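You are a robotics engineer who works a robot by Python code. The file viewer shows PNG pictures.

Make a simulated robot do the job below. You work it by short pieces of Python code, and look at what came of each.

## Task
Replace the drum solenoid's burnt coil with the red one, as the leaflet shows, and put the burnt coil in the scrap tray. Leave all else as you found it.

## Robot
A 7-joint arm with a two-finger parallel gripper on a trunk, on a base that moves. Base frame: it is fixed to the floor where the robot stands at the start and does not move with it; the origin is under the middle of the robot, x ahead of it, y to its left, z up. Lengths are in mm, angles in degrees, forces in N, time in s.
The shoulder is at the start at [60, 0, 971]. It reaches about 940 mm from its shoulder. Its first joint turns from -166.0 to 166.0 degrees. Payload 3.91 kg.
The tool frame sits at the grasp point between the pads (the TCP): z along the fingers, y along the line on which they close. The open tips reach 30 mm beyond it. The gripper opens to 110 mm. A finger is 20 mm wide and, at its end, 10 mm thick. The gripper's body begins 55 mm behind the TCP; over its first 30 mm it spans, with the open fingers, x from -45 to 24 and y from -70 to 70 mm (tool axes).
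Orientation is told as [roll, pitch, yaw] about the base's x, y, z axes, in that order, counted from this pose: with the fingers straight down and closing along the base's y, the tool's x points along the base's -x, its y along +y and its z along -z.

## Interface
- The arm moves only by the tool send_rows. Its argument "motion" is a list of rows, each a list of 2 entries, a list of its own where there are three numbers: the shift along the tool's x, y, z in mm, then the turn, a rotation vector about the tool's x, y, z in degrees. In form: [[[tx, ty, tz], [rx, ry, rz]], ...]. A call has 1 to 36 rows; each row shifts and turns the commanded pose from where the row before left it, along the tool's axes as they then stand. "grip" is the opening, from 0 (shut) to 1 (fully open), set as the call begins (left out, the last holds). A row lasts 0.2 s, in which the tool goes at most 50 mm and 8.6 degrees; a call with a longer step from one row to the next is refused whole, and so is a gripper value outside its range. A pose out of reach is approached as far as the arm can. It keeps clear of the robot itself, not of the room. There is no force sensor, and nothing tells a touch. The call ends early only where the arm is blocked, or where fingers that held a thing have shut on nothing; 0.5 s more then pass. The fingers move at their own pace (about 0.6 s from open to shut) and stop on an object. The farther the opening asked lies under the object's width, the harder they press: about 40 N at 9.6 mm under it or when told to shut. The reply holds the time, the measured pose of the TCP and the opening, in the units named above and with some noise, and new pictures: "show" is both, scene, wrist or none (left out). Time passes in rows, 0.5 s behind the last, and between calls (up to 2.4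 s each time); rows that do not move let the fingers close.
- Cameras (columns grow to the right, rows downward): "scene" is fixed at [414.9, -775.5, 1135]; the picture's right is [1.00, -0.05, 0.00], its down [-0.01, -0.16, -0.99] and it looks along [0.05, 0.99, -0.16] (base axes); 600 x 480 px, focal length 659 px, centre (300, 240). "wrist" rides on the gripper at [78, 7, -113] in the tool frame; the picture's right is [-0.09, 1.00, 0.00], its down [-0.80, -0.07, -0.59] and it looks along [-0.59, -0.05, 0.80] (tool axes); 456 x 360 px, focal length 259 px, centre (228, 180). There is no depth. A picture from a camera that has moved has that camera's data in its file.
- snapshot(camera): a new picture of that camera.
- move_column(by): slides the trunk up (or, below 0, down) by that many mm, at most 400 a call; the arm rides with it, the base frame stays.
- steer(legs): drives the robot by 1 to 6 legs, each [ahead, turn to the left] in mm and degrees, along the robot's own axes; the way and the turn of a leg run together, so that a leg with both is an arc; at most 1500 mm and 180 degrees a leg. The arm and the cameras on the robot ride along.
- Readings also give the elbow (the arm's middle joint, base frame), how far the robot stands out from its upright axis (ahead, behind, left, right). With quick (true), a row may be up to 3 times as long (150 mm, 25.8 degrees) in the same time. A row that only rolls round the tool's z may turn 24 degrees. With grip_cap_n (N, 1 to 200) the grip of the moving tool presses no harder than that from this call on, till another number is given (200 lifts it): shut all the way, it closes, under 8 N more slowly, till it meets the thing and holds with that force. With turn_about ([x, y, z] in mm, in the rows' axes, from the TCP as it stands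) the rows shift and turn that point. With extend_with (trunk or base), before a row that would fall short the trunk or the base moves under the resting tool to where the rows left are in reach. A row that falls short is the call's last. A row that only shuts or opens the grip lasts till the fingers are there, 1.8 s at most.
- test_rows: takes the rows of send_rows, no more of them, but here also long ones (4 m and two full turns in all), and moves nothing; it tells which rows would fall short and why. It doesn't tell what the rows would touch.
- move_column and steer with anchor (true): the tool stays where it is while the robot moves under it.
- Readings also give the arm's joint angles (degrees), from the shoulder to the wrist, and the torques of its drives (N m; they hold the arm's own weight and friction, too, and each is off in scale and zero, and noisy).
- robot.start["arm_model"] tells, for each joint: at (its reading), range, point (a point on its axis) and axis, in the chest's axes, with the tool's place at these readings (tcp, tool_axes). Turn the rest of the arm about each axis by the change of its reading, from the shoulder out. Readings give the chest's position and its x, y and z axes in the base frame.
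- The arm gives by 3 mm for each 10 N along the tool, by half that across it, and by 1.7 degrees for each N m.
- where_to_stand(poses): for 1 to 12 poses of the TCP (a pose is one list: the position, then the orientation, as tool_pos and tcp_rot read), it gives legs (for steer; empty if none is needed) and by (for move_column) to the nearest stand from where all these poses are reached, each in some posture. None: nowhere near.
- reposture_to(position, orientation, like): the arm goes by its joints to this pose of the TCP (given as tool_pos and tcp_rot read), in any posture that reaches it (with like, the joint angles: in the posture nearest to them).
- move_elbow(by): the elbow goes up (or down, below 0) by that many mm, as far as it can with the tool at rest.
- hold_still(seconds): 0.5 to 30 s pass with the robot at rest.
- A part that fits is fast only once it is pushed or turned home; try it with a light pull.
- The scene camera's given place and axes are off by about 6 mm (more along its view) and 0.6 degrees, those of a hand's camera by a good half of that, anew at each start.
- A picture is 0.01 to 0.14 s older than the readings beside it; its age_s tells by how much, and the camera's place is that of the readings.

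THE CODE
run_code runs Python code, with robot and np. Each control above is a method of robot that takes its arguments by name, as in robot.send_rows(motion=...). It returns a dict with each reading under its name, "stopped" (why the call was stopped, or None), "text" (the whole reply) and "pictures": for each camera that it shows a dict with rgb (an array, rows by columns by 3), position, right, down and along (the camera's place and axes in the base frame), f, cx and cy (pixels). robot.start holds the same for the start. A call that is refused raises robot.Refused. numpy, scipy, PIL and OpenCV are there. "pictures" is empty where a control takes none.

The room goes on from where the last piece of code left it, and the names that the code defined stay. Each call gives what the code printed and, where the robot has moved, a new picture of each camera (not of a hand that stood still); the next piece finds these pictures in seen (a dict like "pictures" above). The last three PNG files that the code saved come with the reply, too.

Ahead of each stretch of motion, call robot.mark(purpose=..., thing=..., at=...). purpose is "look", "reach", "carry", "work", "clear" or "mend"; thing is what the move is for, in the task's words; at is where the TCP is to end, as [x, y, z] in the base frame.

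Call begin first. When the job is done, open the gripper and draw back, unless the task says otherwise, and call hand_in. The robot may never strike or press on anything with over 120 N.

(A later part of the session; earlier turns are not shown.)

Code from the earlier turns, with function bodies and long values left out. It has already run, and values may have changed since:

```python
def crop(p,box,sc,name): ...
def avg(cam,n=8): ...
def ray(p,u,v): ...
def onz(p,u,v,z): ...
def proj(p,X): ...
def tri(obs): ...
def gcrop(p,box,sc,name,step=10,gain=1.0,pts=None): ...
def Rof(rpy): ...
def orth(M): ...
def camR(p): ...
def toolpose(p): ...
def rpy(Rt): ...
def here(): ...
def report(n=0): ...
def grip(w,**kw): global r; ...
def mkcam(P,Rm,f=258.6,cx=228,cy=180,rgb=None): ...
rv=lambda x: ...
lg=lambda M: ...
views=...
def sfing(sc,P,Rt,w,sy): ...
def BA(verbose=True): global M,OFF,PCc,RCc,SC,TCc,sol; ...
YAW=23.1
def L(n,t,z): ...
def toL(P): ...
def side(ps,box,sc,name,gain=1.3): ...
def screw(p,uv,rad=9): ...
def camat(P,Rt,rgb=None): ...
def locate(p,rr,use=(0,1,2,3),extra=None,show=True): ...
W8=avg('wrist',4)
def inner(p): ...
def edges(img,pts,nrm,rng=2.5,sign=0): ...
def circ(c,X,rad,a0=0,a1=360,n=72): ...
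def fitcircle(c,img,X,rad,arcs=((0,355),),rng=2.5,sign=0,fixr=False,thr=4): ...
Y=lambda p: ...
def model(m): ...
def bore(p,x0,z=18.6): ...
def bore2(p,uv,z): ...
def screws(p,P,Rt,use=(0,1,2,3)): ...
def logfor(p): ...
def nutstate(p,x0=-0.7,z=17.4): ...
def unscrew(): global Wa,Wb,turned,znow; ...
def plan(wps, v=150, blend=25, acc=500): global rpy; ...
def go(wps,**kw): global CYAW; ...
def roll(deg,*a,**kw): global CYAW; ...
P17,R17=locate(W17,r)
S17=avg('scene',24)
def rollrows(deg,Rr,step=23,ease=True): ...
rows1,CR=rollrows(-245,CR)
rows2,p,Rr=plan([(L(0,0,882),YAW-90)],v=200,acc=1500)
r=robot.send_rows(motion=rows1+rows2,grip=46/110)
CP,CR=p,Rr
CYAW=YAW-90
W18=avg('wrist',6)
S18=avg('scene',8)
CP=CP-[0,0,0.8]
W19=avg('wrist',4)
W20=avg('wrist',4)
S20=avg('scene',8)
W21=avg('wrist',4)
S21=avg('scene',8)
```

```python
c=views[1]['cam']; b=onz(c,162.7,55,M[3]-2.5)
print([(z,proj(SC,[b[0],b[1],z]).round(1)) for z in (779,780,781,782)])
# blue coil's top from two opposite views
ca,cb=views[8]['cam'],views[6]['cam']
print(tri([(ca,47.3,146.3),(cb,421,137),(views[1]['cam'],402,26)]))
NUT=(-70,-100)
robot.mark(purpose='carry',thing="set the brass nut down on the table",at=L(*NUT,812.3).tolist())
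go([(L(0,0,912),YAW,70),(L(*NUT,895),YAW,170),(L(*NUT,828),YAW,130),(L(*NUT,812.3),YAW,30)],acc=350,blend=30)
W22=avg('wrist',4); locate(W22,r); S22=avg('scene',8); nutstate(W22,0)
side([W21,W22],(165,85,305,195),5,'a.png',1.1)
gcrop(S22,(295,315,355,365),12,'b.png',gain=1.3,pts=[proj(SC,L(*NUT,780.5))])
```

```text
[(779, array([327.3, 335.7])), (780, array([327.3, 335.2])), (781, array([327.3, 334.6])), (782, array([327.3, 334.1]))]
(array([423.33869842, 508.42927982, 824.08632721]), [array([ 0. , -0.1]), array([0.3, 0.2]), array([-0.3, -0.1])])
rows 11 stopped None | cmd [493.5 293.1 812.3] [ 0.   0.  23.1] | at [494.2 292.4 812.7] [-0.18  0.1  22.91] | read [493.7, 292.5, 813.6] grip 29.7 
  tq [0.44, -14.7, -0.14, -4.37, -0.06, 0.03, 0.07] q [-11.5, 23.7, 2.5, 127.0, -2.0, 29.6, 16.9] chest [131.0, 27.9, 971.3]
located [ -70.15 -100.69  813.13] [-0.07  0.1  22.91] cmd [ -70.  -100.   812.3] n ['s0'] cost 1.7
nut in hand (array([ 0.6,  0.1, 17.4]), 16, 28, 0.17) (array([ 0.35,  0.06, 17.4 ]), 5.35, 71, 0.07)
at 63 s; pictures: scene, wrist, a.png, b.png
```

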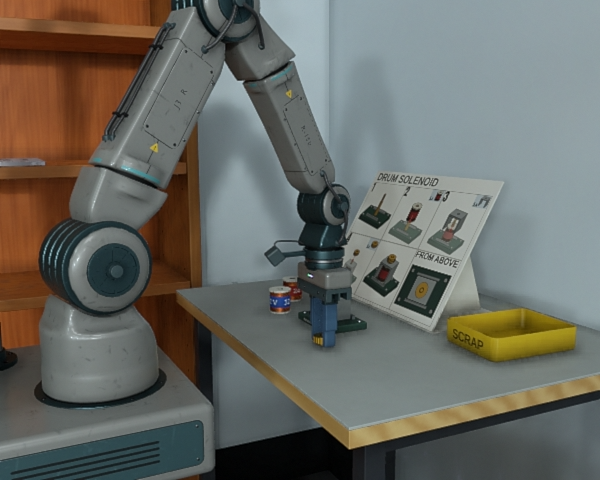

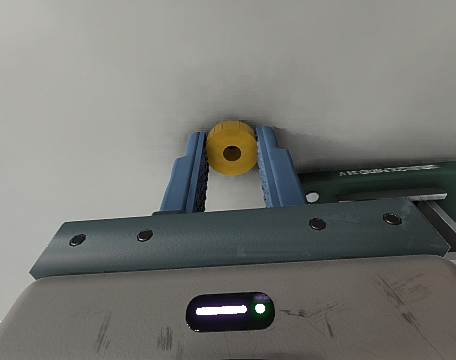

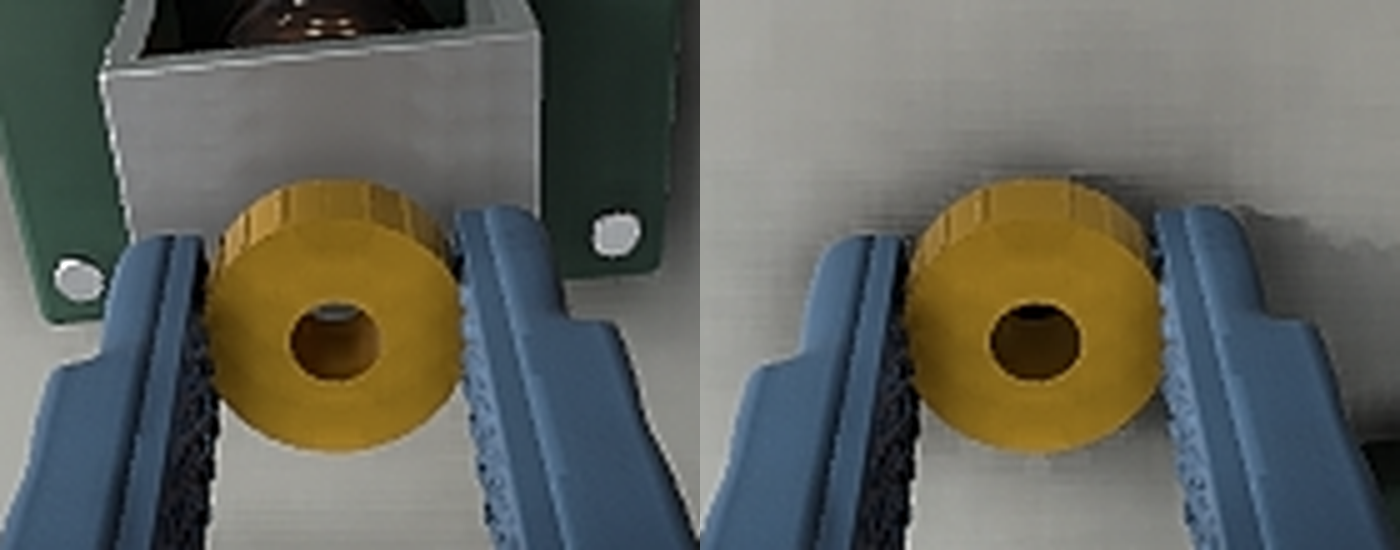

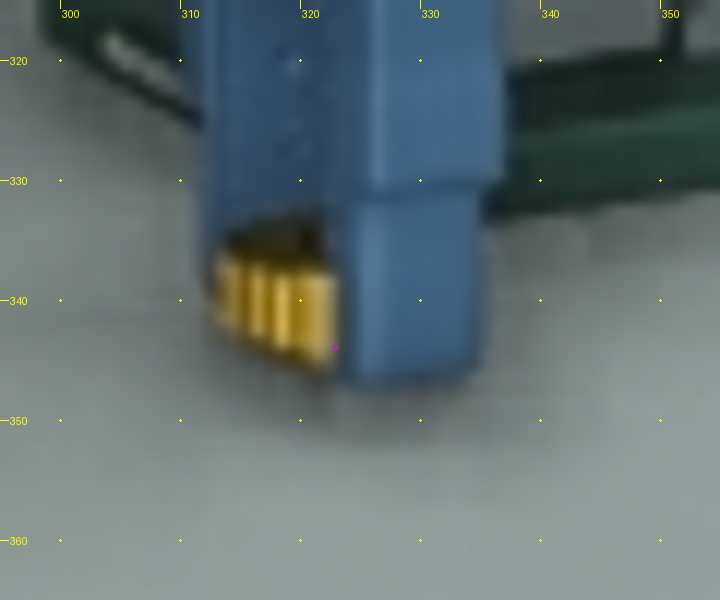

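```python
robot.mark(purpose='clear',thing="brass nut",at=L(*NUT,812).tolist())
rows,p,Rr=plan([(L(*NUT,811.8),YAW)])
r=robot.send_rows(motion=rows,grip=78/110); CP,CR=p,Rr; report()
W23=avg('wrist',4); P23,R23=locate(W23,r); print(nutstate(W23,0))
robot.mark(purpose='reach',thing="drum solenoid's yoke",at=L(0,0,847).tolist())
go([(L(*NUT,905),YAW,170),(L(0,0,915),YAW,170),(L(0,0,875),YAW,110),(L(0,0,847),YAW,60)],acc=350,blend=25)
W24=avg('wrist',6); P24,R24=locate(W24,r); S24=avg('scene',8)
gcrop(W24,(130,60,340,220),5.5,'a.png',gain=1.2,pts=[proj(TCc,[0,0,P24[2]-859.7])])
gcrop(S24,(285,260,385,360),8,'b.png',gain=1.3)
```

```text
rows 0 stopped None | cmd [493.5 293.1 811.8] [ 0.   0.  23.1] | at [494.2 292.6 812.6] [-0.19  0.07 22.92] | read [493.7, 292.7, 813.6] grip 77.8 
  tq [0.38, -13.72, -0.11, -4.15, -0.04, 0.05, 0.05] q [-11.5, 23.7, 2.5, 126.9, -2.0, 29.5, 17.0] chest [130.9, 27.8, 971.3]
located [ -69.87 -100.46  813.3 ] [-0.14  0.09 22.91] cmd [ -70.  -100.   811.8] n [] cost 0.8
nut in hand (array([ 1.52,  0.04, 17.4 ]), 16, 28, 0.08) (array([ 1.13, -0.01, 17.4 ]), 5.35, 71, 0.07)
[ 1.13 -0.01 17.4 ]
rows 12 stopped None | cmd [518.7 412.5 847. ] [ 0.   0.  23.1] | at [518.6 411.5 847.3] [-0.06  0.2  22.85] | read [518.7, 412.0, 846.6] grip 77.8 
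  tq [0.71, -17.51, 0.11, -5.04, 0.0, -0.04, 0.0] q [-19.4, 30.2, 4.5, 106.5, -3.3, 43.7, 27.1] chest [131.0, 27.9, 971.3]
located [ -0.53  -0.43 847.65] [-0.09  0.15 22.89] cmd [  0.   0. 847.] n ['s0', 's1'] cost 3.0
at 67 s; pictures: scene, wrist, a.png, b.png
```

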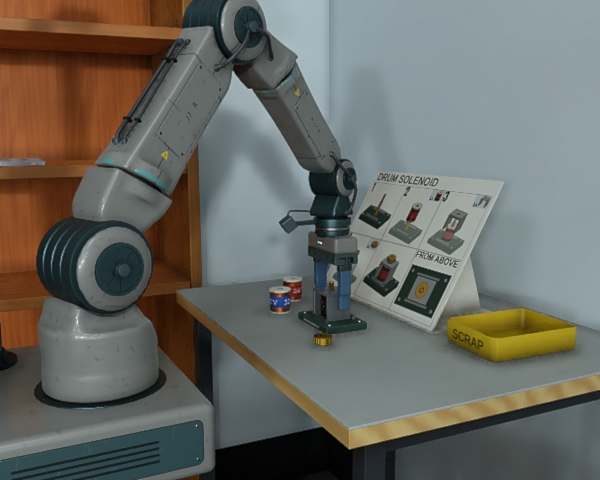

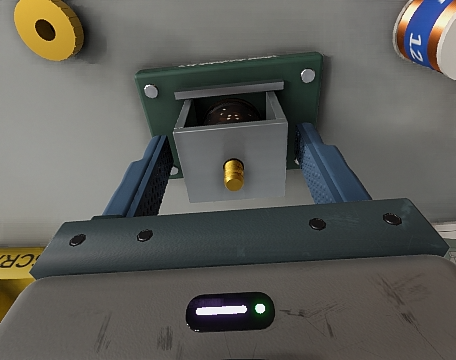

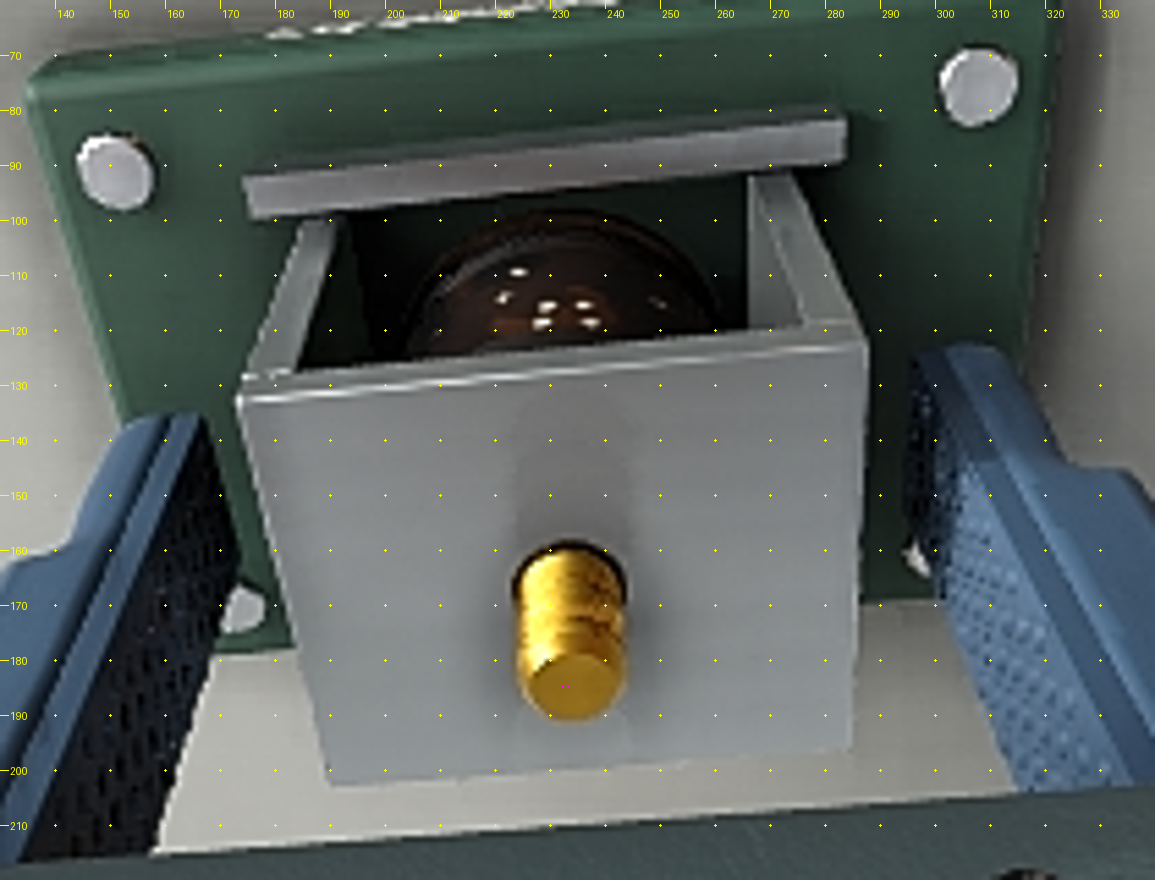

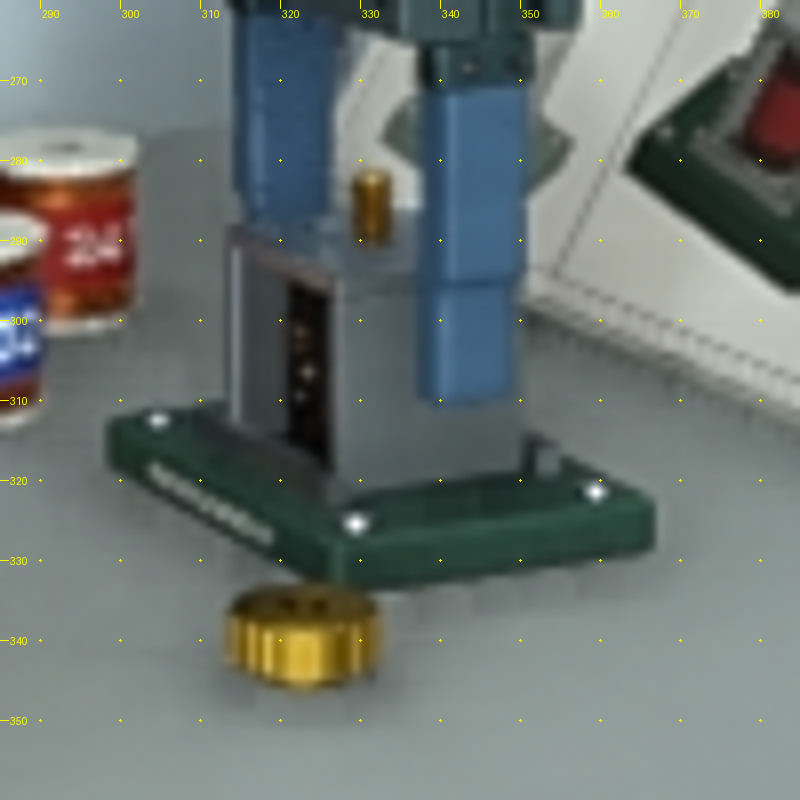

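```python
CP=L(-0.5,-0.55,847.4); CR=Rof([0,0,22.95]); YAW=23.15
nv=np.array([np.cos(np.radians(YAW)),np.sin(np.radians(YAW)),0]); tv=np.array([-nv[1],nv[0],0])
robot.mark(purpose='carry',thing="lift the drum solenoid's yoke off the post",at=L(0,0,925).tolist())
def gripat(P,yaw,w,**kw):
    global r,CP,CR,CYAW
    rows,p,Rr=plan([(P,yaw)])
    r=robot.send_rows(motion=rows+[[[0,0,0],[0,0,0]]],grip=w/110,**kw); CP,CR=p,Rr; CYAW=yaw; report(len(rows)+1)
gripat(L(0,0,847.2),YAW,0)
W25=avg('wrist',6); P25,R25=locate(W25,r)
go([(L(0,0,872),YAW,30),(L(0,0,925),YAW,80)],acc=200,blend=5)
W26=avg('wrist',6); P26,R26=locate(W26,r); S26=avg('scene',8)
side([W25,W26],(130,40,340,220),3.5,'a.png',1.2)
gcrop(S26,(285,235,385,345),8,'b.png',gain=1.3)
```

```text
rows 2 stopped None | cmd [518.7 412.5 847.2] [ 0.    0.   23.15] | at [518.6 410.6 847.6] [-0.05  0.21 23.27] | read [517.4, 413.9, 848.0] grip 57.8 
  tq [0.58, -17.27, 0.18, -5.27, 0.0, -0.08, 0.05] q [-19.4, 30.3, 4.6, 106.3, -3.3, 43.7, 26.7] chest [130.9, 27.8, 971.3]
located [ -0.28   0.37 848.04] [-0.03  0.26 23.32] cmd [  0.    0.  847.2] n ['s0', 's1'] cost 6.7
rows 9 stopped None | cmd [518.7 412.5 925. ] [ 0.    0.   23.15] | at [519.5 411.7 925.1] [-0.22  0.25 23.32] | read [518.9, 413.7, 924.7] grip 57.8 
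  tq [0.47, -16.44, 0.08, -6.83, -0.06, 0.08, 0.09] q [-19.0, 23.6, 5.1, 102.4, -2.5, 54.3, 26.1] chest [131.0, 27.9, 971.3]
located [ -0.16   0.71 924.65] [-0.13  0.3  23.3 ] cmd [  0.   0. 925.] n ['s0', 's1'] cost 4.1
at 70 s; pictures: scene, wrist, a.png, b.png
```

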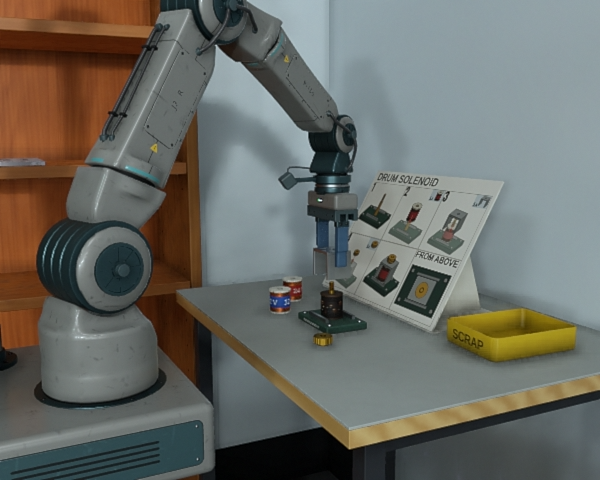

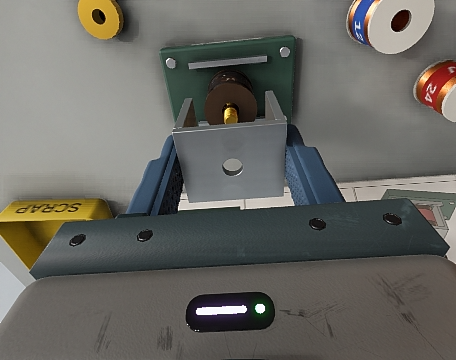

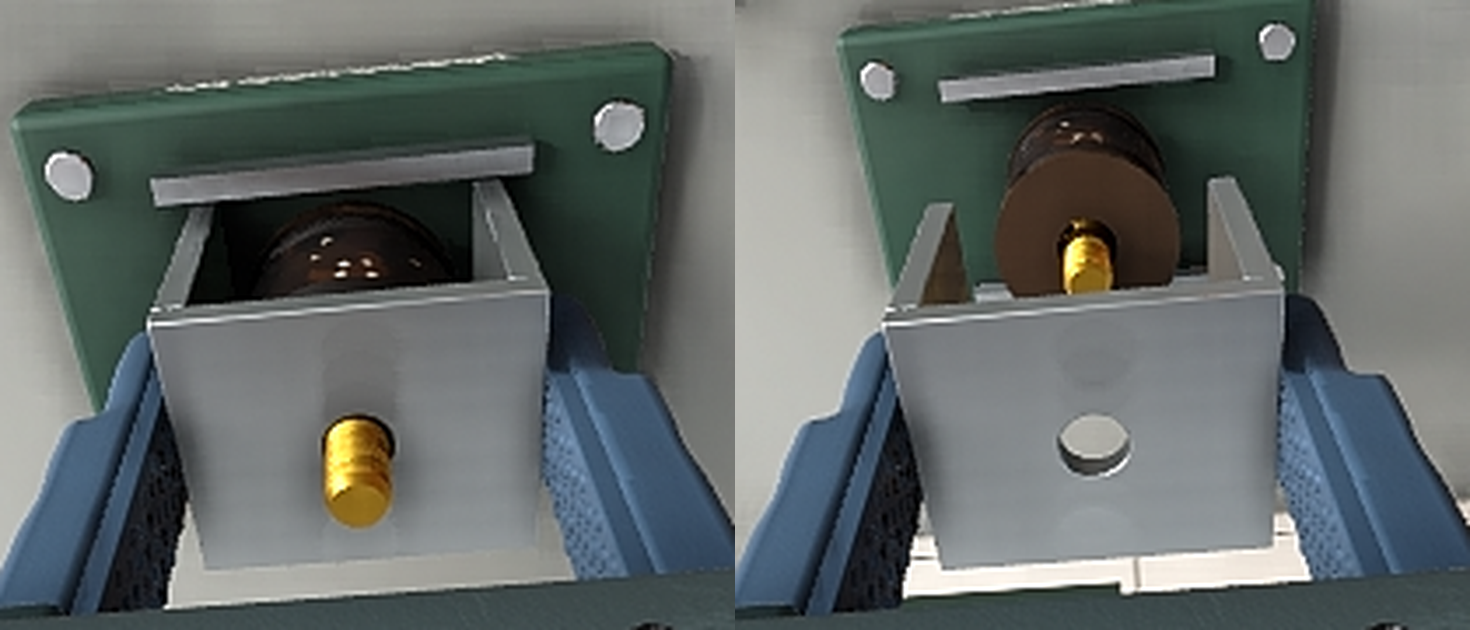

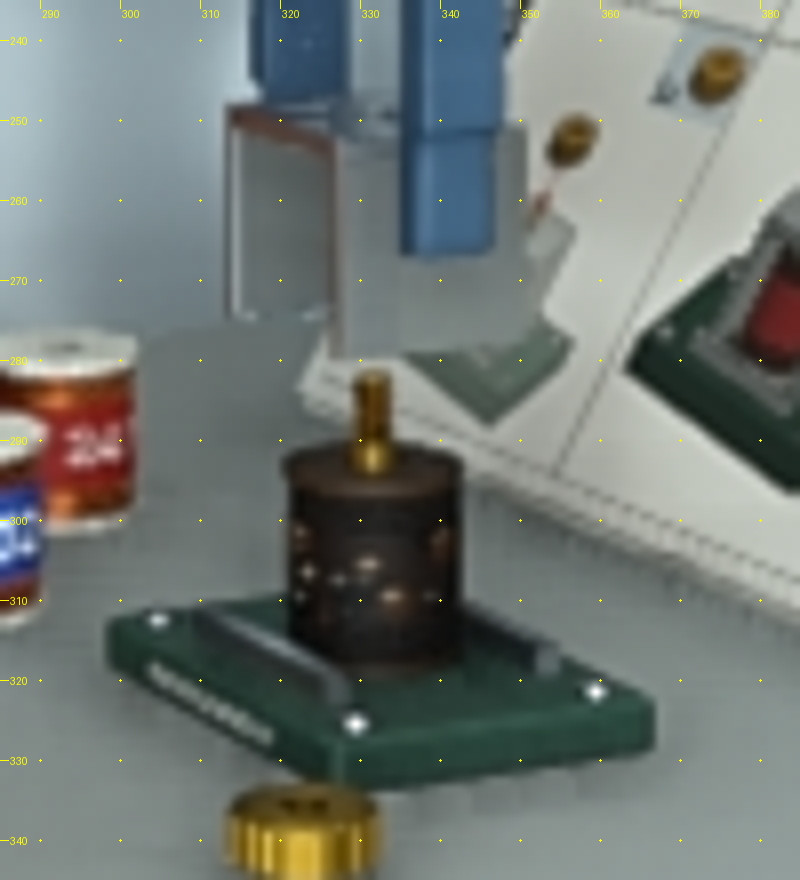

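```python
CP=CP+0.4*tv; CR=Rof([-0.05,0.15,YAW+0.1])
YK=(0,-128)
robot.mark(purpose='carry',thing="set the drum solenoid's yoke down on the table",at=L(*YK,835.2).tolist())
go([(L(0,-25,929),YAW,150),(L(*YK,925),YAW,170),(L(*YK,852),YAW,130),(L(*YK,835.2),YAW,30)],acc=350,blend=35)
W27=avg('wrist',6); P27,R27=locate(W27,r); S27=avg('scene',8)
side([W26,W27],(130,40,340,220),3.5,'a.png',1.2)
gcrop(S27,(295,260,405,360),8,'b.png',gain=1.3,pts=[proj(SC,[L(YK[0]+a*23.6,YK[1]+b*29,780.7) for a,b in ((-1,1),(-1,-1),(1,-1))])])
```

```text
rows 11 stopped None | cmd [569.  294.8 835.2] [ 0.    0.   23.15] | at [569.  294.8 835.4] [-0.18 -0.28 23.26] | read [568.8, 294.8, 834.5] grip 57.8 
  tq [0.33, -16.1, -0.05, -5.39, -0.02, -0.07, 0.05] q [-6.8, 27.2, 1.7, 114.6, -1.6, 38.1, 10.5] chest [131.0, 27.8, 971.3]
located [   0.18 -127.19  835.33] [-0.17 -0.22 23.25] cmd [   0.  -128.   835.2] n ['s0', 's2'] cost 3.5
at 73 s; pictures: scene, wrist, a.png, b.png
```

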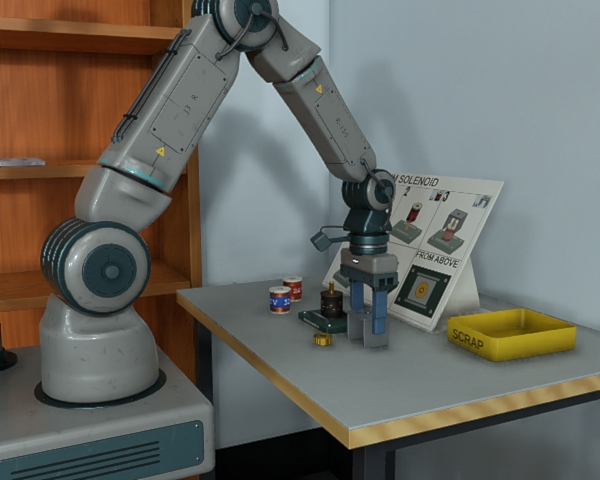

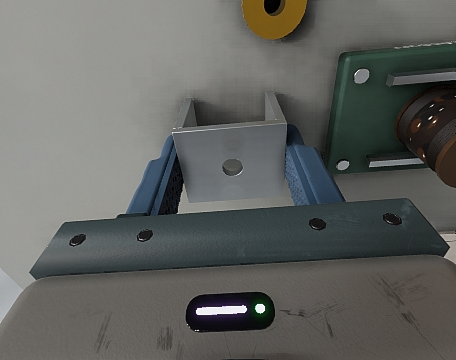

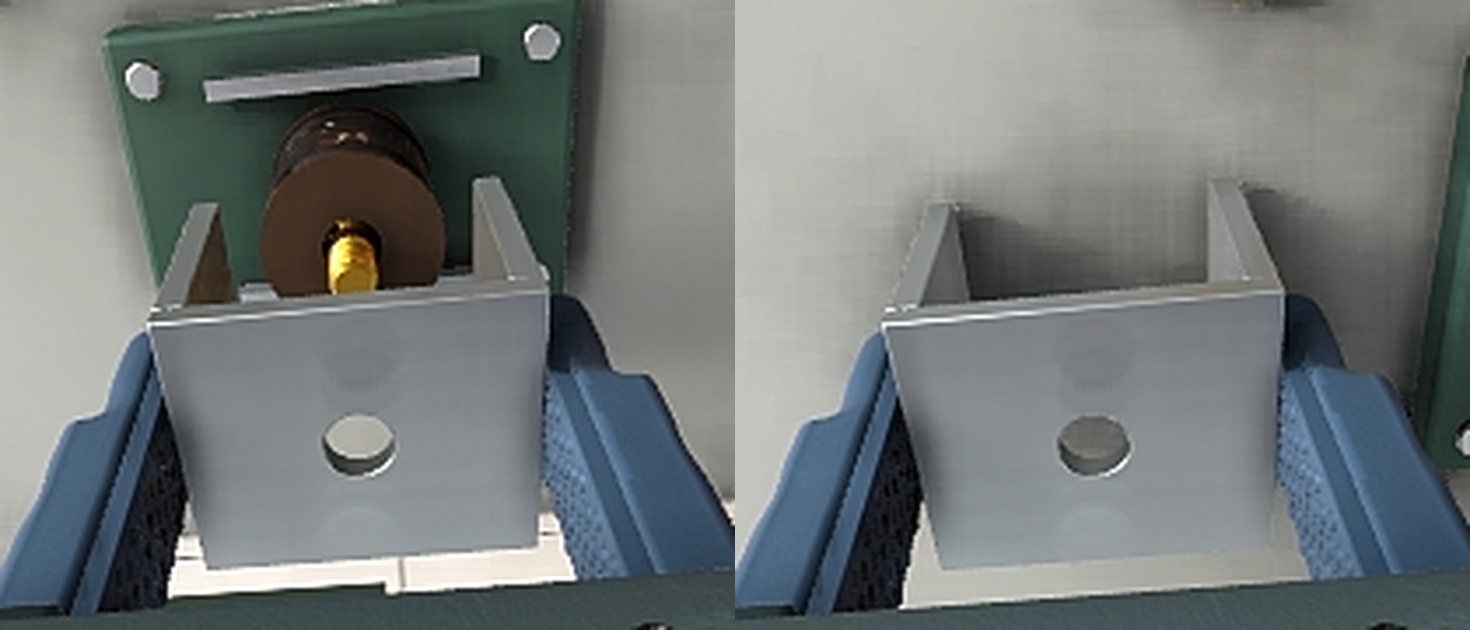

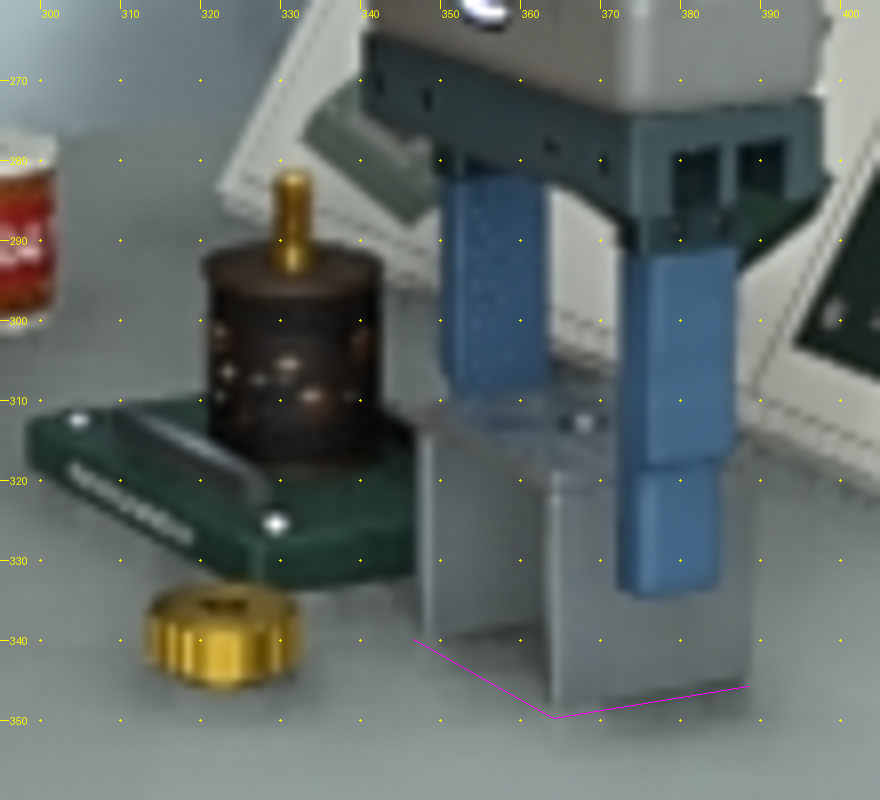

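```python
go([(L(*YK,833.8),YAW)],v=20)
robot.mark(purpose='clear',thing="drum solenoid's yoke",at=L(*YK,833.8).tolist())
grip(76)
W28=avg('wrist',6); P28,R28=locate(W28,r)
robot.mark(purpose='reach',thing="burnt coil",at=L(0,0,830).tolist())
go([(L(*YK,905),YAW,170),(L(0,0,912),YAW,170),(L(0,0,865),YAW,110),(L(0,0,830),YAW,60)],acc=350,blend=25)
W29=avg('wrist',6); P29,R29=locate(W29,r); S29=avg('scene',8)
side([W27,W28],(130,40,340,220),3.5,'c.png',1.2)
gcrop(W29,(130,60,340,220),5.5,'a.png',gain=1.4,pts=[proj(TCc,[0,0,P29[2]-859.7]),circ(TCc,[0,0,P29[2]-836.3],20.5)])
gcrop(S29,(430,290,590,380),7,'b.png',gain=1.3)
for n,(u,v) in dict(t1=(495,362),t2=(576,349),t3=(447,341),l1=(432,332),l2=(352,300)).items(): print(n,toL(onz(SC,u,v,780)))
```

```text
rows 1 stopped None | cmd [569.  294.8 833.8] [ 0.    0.   23.15] | at [569.4 295.5 834.1] [-0.22 -0.18 23.29] | read [568.5, 295.0, 834.5] grip 57.8 
  tq [0.74, -16.57, -0.31, -5.1, -0.06, -0.06, 0.06] q [-6.8, 27.3, 1.7, 114.6, -1.6, 37.9, 10.5] chest [131.0, 27.9, 971.3]
rows 1 stopped None | cmd [569.  294.8 833.8] [ 0.    0.   23.15] | at [569.4 295.7 834.1] [-0.22 -0.2  23.29] | read [568.6, 295.1, 834.5] grip 75.6 
  tq [0.61, -15.34, -0.01, -4.87, -0.04, 0.03, -0.02] q [-6.8, 27.3, 1.6, 114.5, -1.6, 37.9, 10.5] chest [130.9, 27.8, 971.4]
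located [   0.62 -127.06  834.76] [-0.2  -0.2  23.28] cmd [   0.  -128.   833.8] n ['s0'] cost 2.0
rows 12 stopped None | cmd [518.7 412.5 830. ] [ 0.    0.   23.15] | at [518.3 411.6 829.7] [-0.25 -0.2  23.26] | read [518.5, 412.3, 829.6] grip 75.6 
  tq [1.18, -17.62, -0.01, -5.0, -0.07, -0.05, 0.0] q [-20.1, 31.9, 3.8, 107.3, -3.5, 40.9, 27.0] chest [130.9, 27.9, 971.3]
located [ -0.87   0.31 829.89] [-0.22 -0.2  23.3 ] cmd [  0.   0. 830.] n ['s0', 's1'] cost 1.8
t1 [ 129.8  -293.59  780.  ]
t2 [ 292.35 -303.08  780.  ]
t3 [ 128.66 -176.73  780.  ]
l1 [ 137.03 -123.4   780.  ]
l2 [123.16 137.85 780.  ]
at 76 s; pictures: scene, wrist, c.png, a.png, b.png
```

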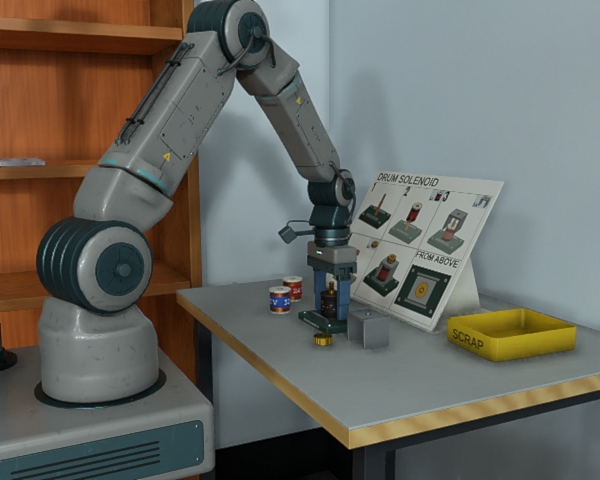

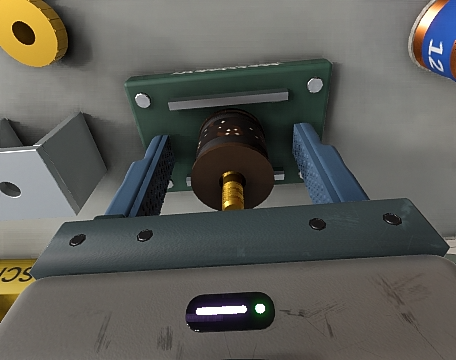

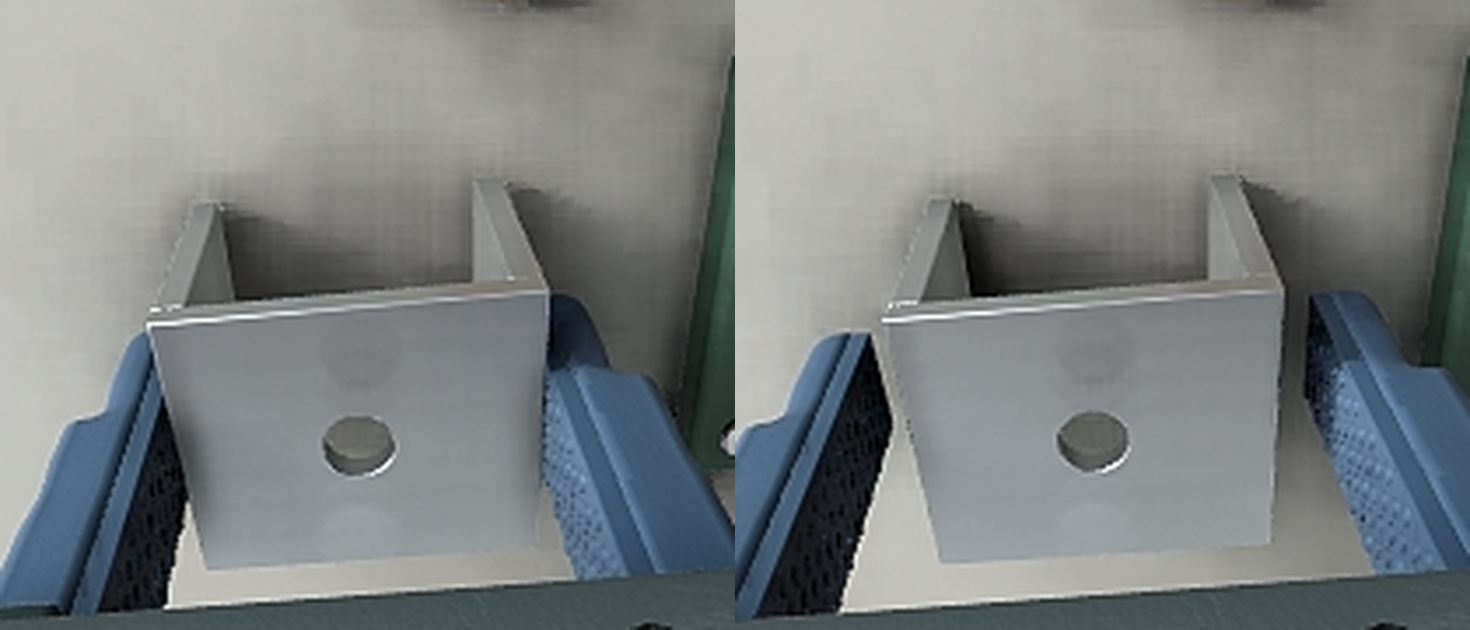

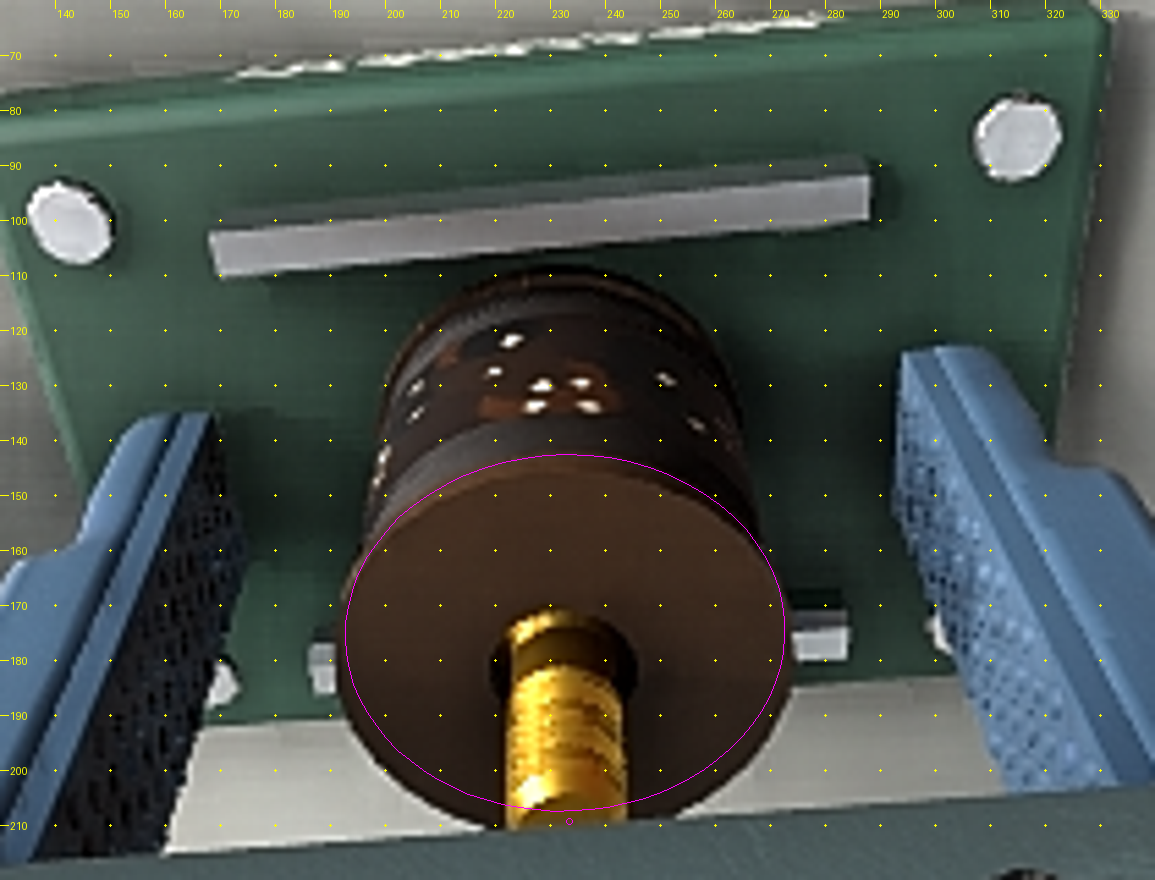

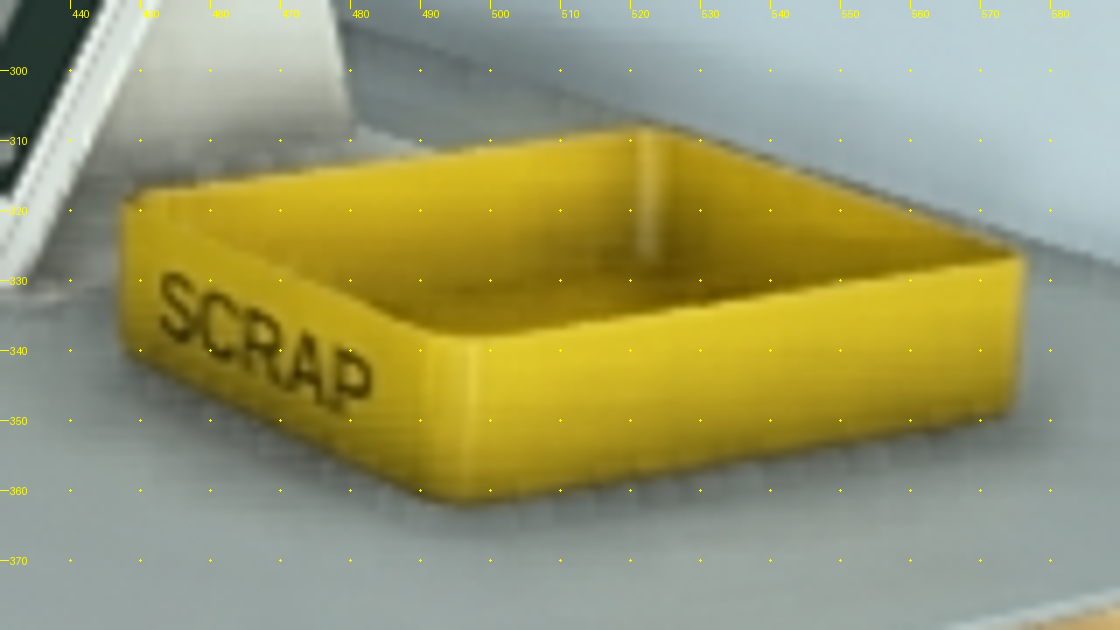

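```python
CP=L(-0.6,0.3,830); CR=Rof([-0.15,-0.1,YAW+0.1])
TR=(185,-240)
robot.mark(purpose='carry',thing="burnt coil to the scrap tray",at=L(*TR,819).tolist())
gripat(L(0,0,830),YAW,0)
W30=avg('wrist',4); P30,R30=locate(W30,r)
go([(L(0,0,845),YAW,25),(L(0,0,910),YAW,70)],acc=200,blend=5)
W31=avg('wrist',6); P31,R31=locate(W31,r); S31=avg('scene',12)
side([W30,W31],(130,40,340,220),3.5,'a.png',1.3)
gcrop(S31,(285,235,385,345),8,'b.png',gain=1.3)
wp=[(L(60,-150,918),YAW,180),(L(*TR,900),YAW,180),(L(*TR,838),YAW,120),(L(*TR,819),YAW,30)]
print(robot.test_rows(motion=plan(wp,acc=350,blend=35)[0])['text'])
```

```text
rows 2 stopped None | cmd [518.7 412.5 830. ] [ 0.    0.   23.15] | at [520.2 411.  831. ] [ 0.08  0.05 23.22] | read [519.2, 412.1, 830.8] grip 42.8 
  tq [0.97, -17.5, 0.28, -4.83, 0.06, -0.04, 0.03] q [-19.6, 31.9, 4.1, 106.9, -3.1, 41.3, 26.4] chest [130.9, 27.8, 971.3]
located [  0.34  -0.43 831.03] [ 0.08  0.02 23.26] cmd [  0.   0. 830.] n ['s0', 's1'] cost 2.9
rows 9 stopped None | cmd [518.7 412.5 910. ] [ 0.    0.   23.15] | at [519.2 412.1 909.5] [ 0.05  0.   23.16] | read [520.4, 412.9, 910.6] grip 42.8 
  tq [0.83, -17.22, 0.01, -6.92, -0.01, 0.07, 0.02] q [-19.2, 24.6, 4.6, 103.6, -2.3, 51.9, 25.8] chest [131.0, 27.9, 971.3]
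located [  0.3   -0.37 910.24] [ 0.07 -0.02 23.23] cmd [  0.   0. 910.] n ['s0', 's1', 's3'] cost 5.0
every row is in reach
at 80 s; pictures: scene, wrist, a.png, b.png
```

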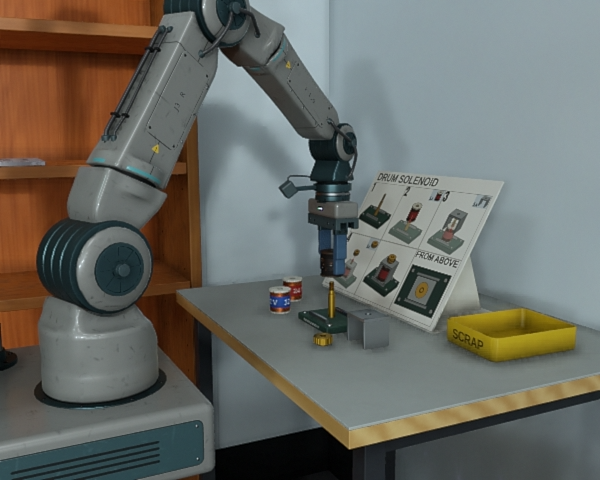

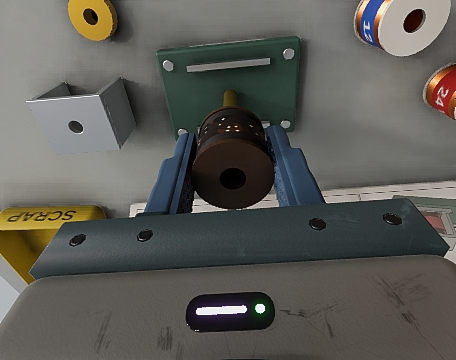

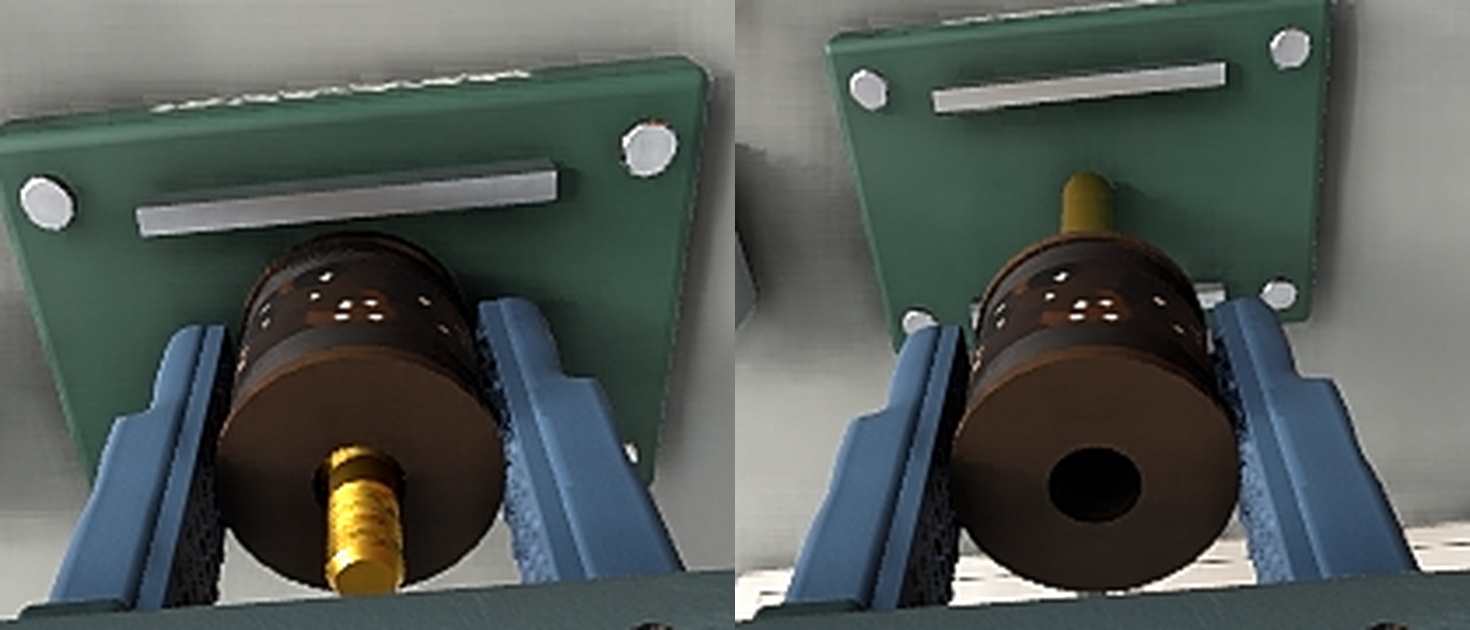

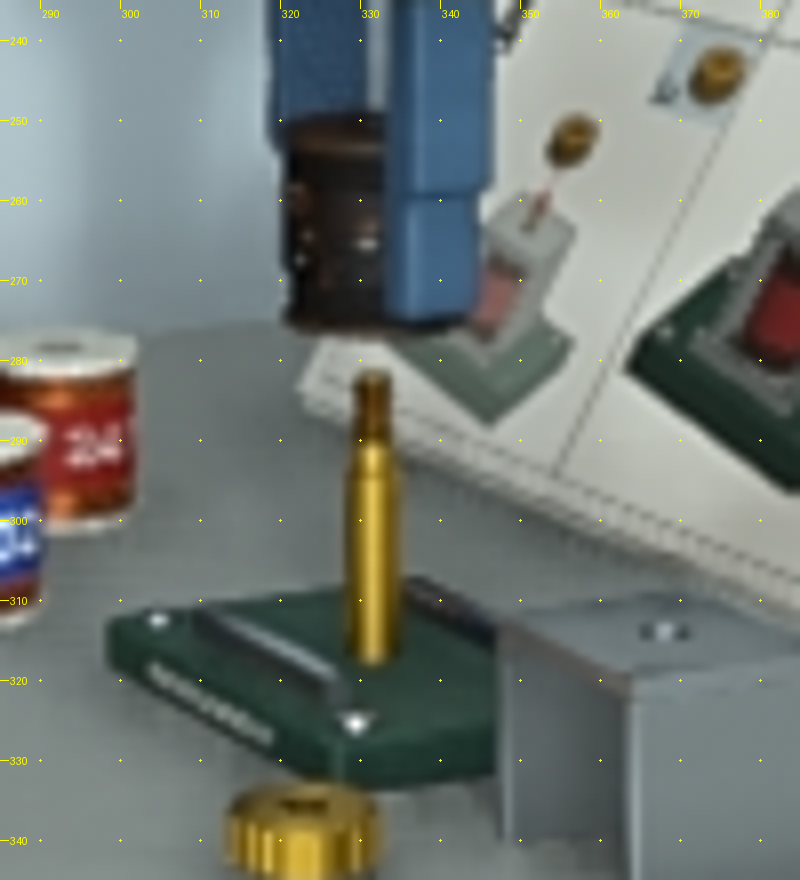

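```python
go(wp,acc=350,blend=35)
W32=avg('wrist',4); S32=avg('scene',6)
side([W31,W32],(100,20,370,230),2.8,'a.png',1.2)
gcrop(S32,(430,260,590,380),6,'b.png',gain=1.3)
# red coil from earlier views
cb=views[6]['cam']
gcrop(W8,(360,165,456,245),9,'c.png',gain=1.1)
print(toL(onz(SC,292.6,278.6,824.1)),toL(onz(SC,279.7,288.9,824.1)),toL([423.3,508.4,824.1]))
```

```text
rows 16 stopped None | cmd [783.2 264.6 819. ] [ 0.    0.   23.15] | at [783.3 264.5 819.7] [ 0.15 -0.03 23.26] | read [783.5, 264.0, 821.2] grip 42.8 
  tq [-0.31, -21.43, -0.58, -5.73, -0.07, -0.11, 0.1] q [5.1, 51.0, 0.5, 71.4, -0.3, 57.6, -3.6] chest [131.0, 27.7, 971.4]
[ 14.42 203.49 824.1 ] [-48.39 129.04 824.1 ] [-50.02 125.68 824.1 ]
at 83 s; pictures: scene, wrist, a.png, b.png, c.png
```

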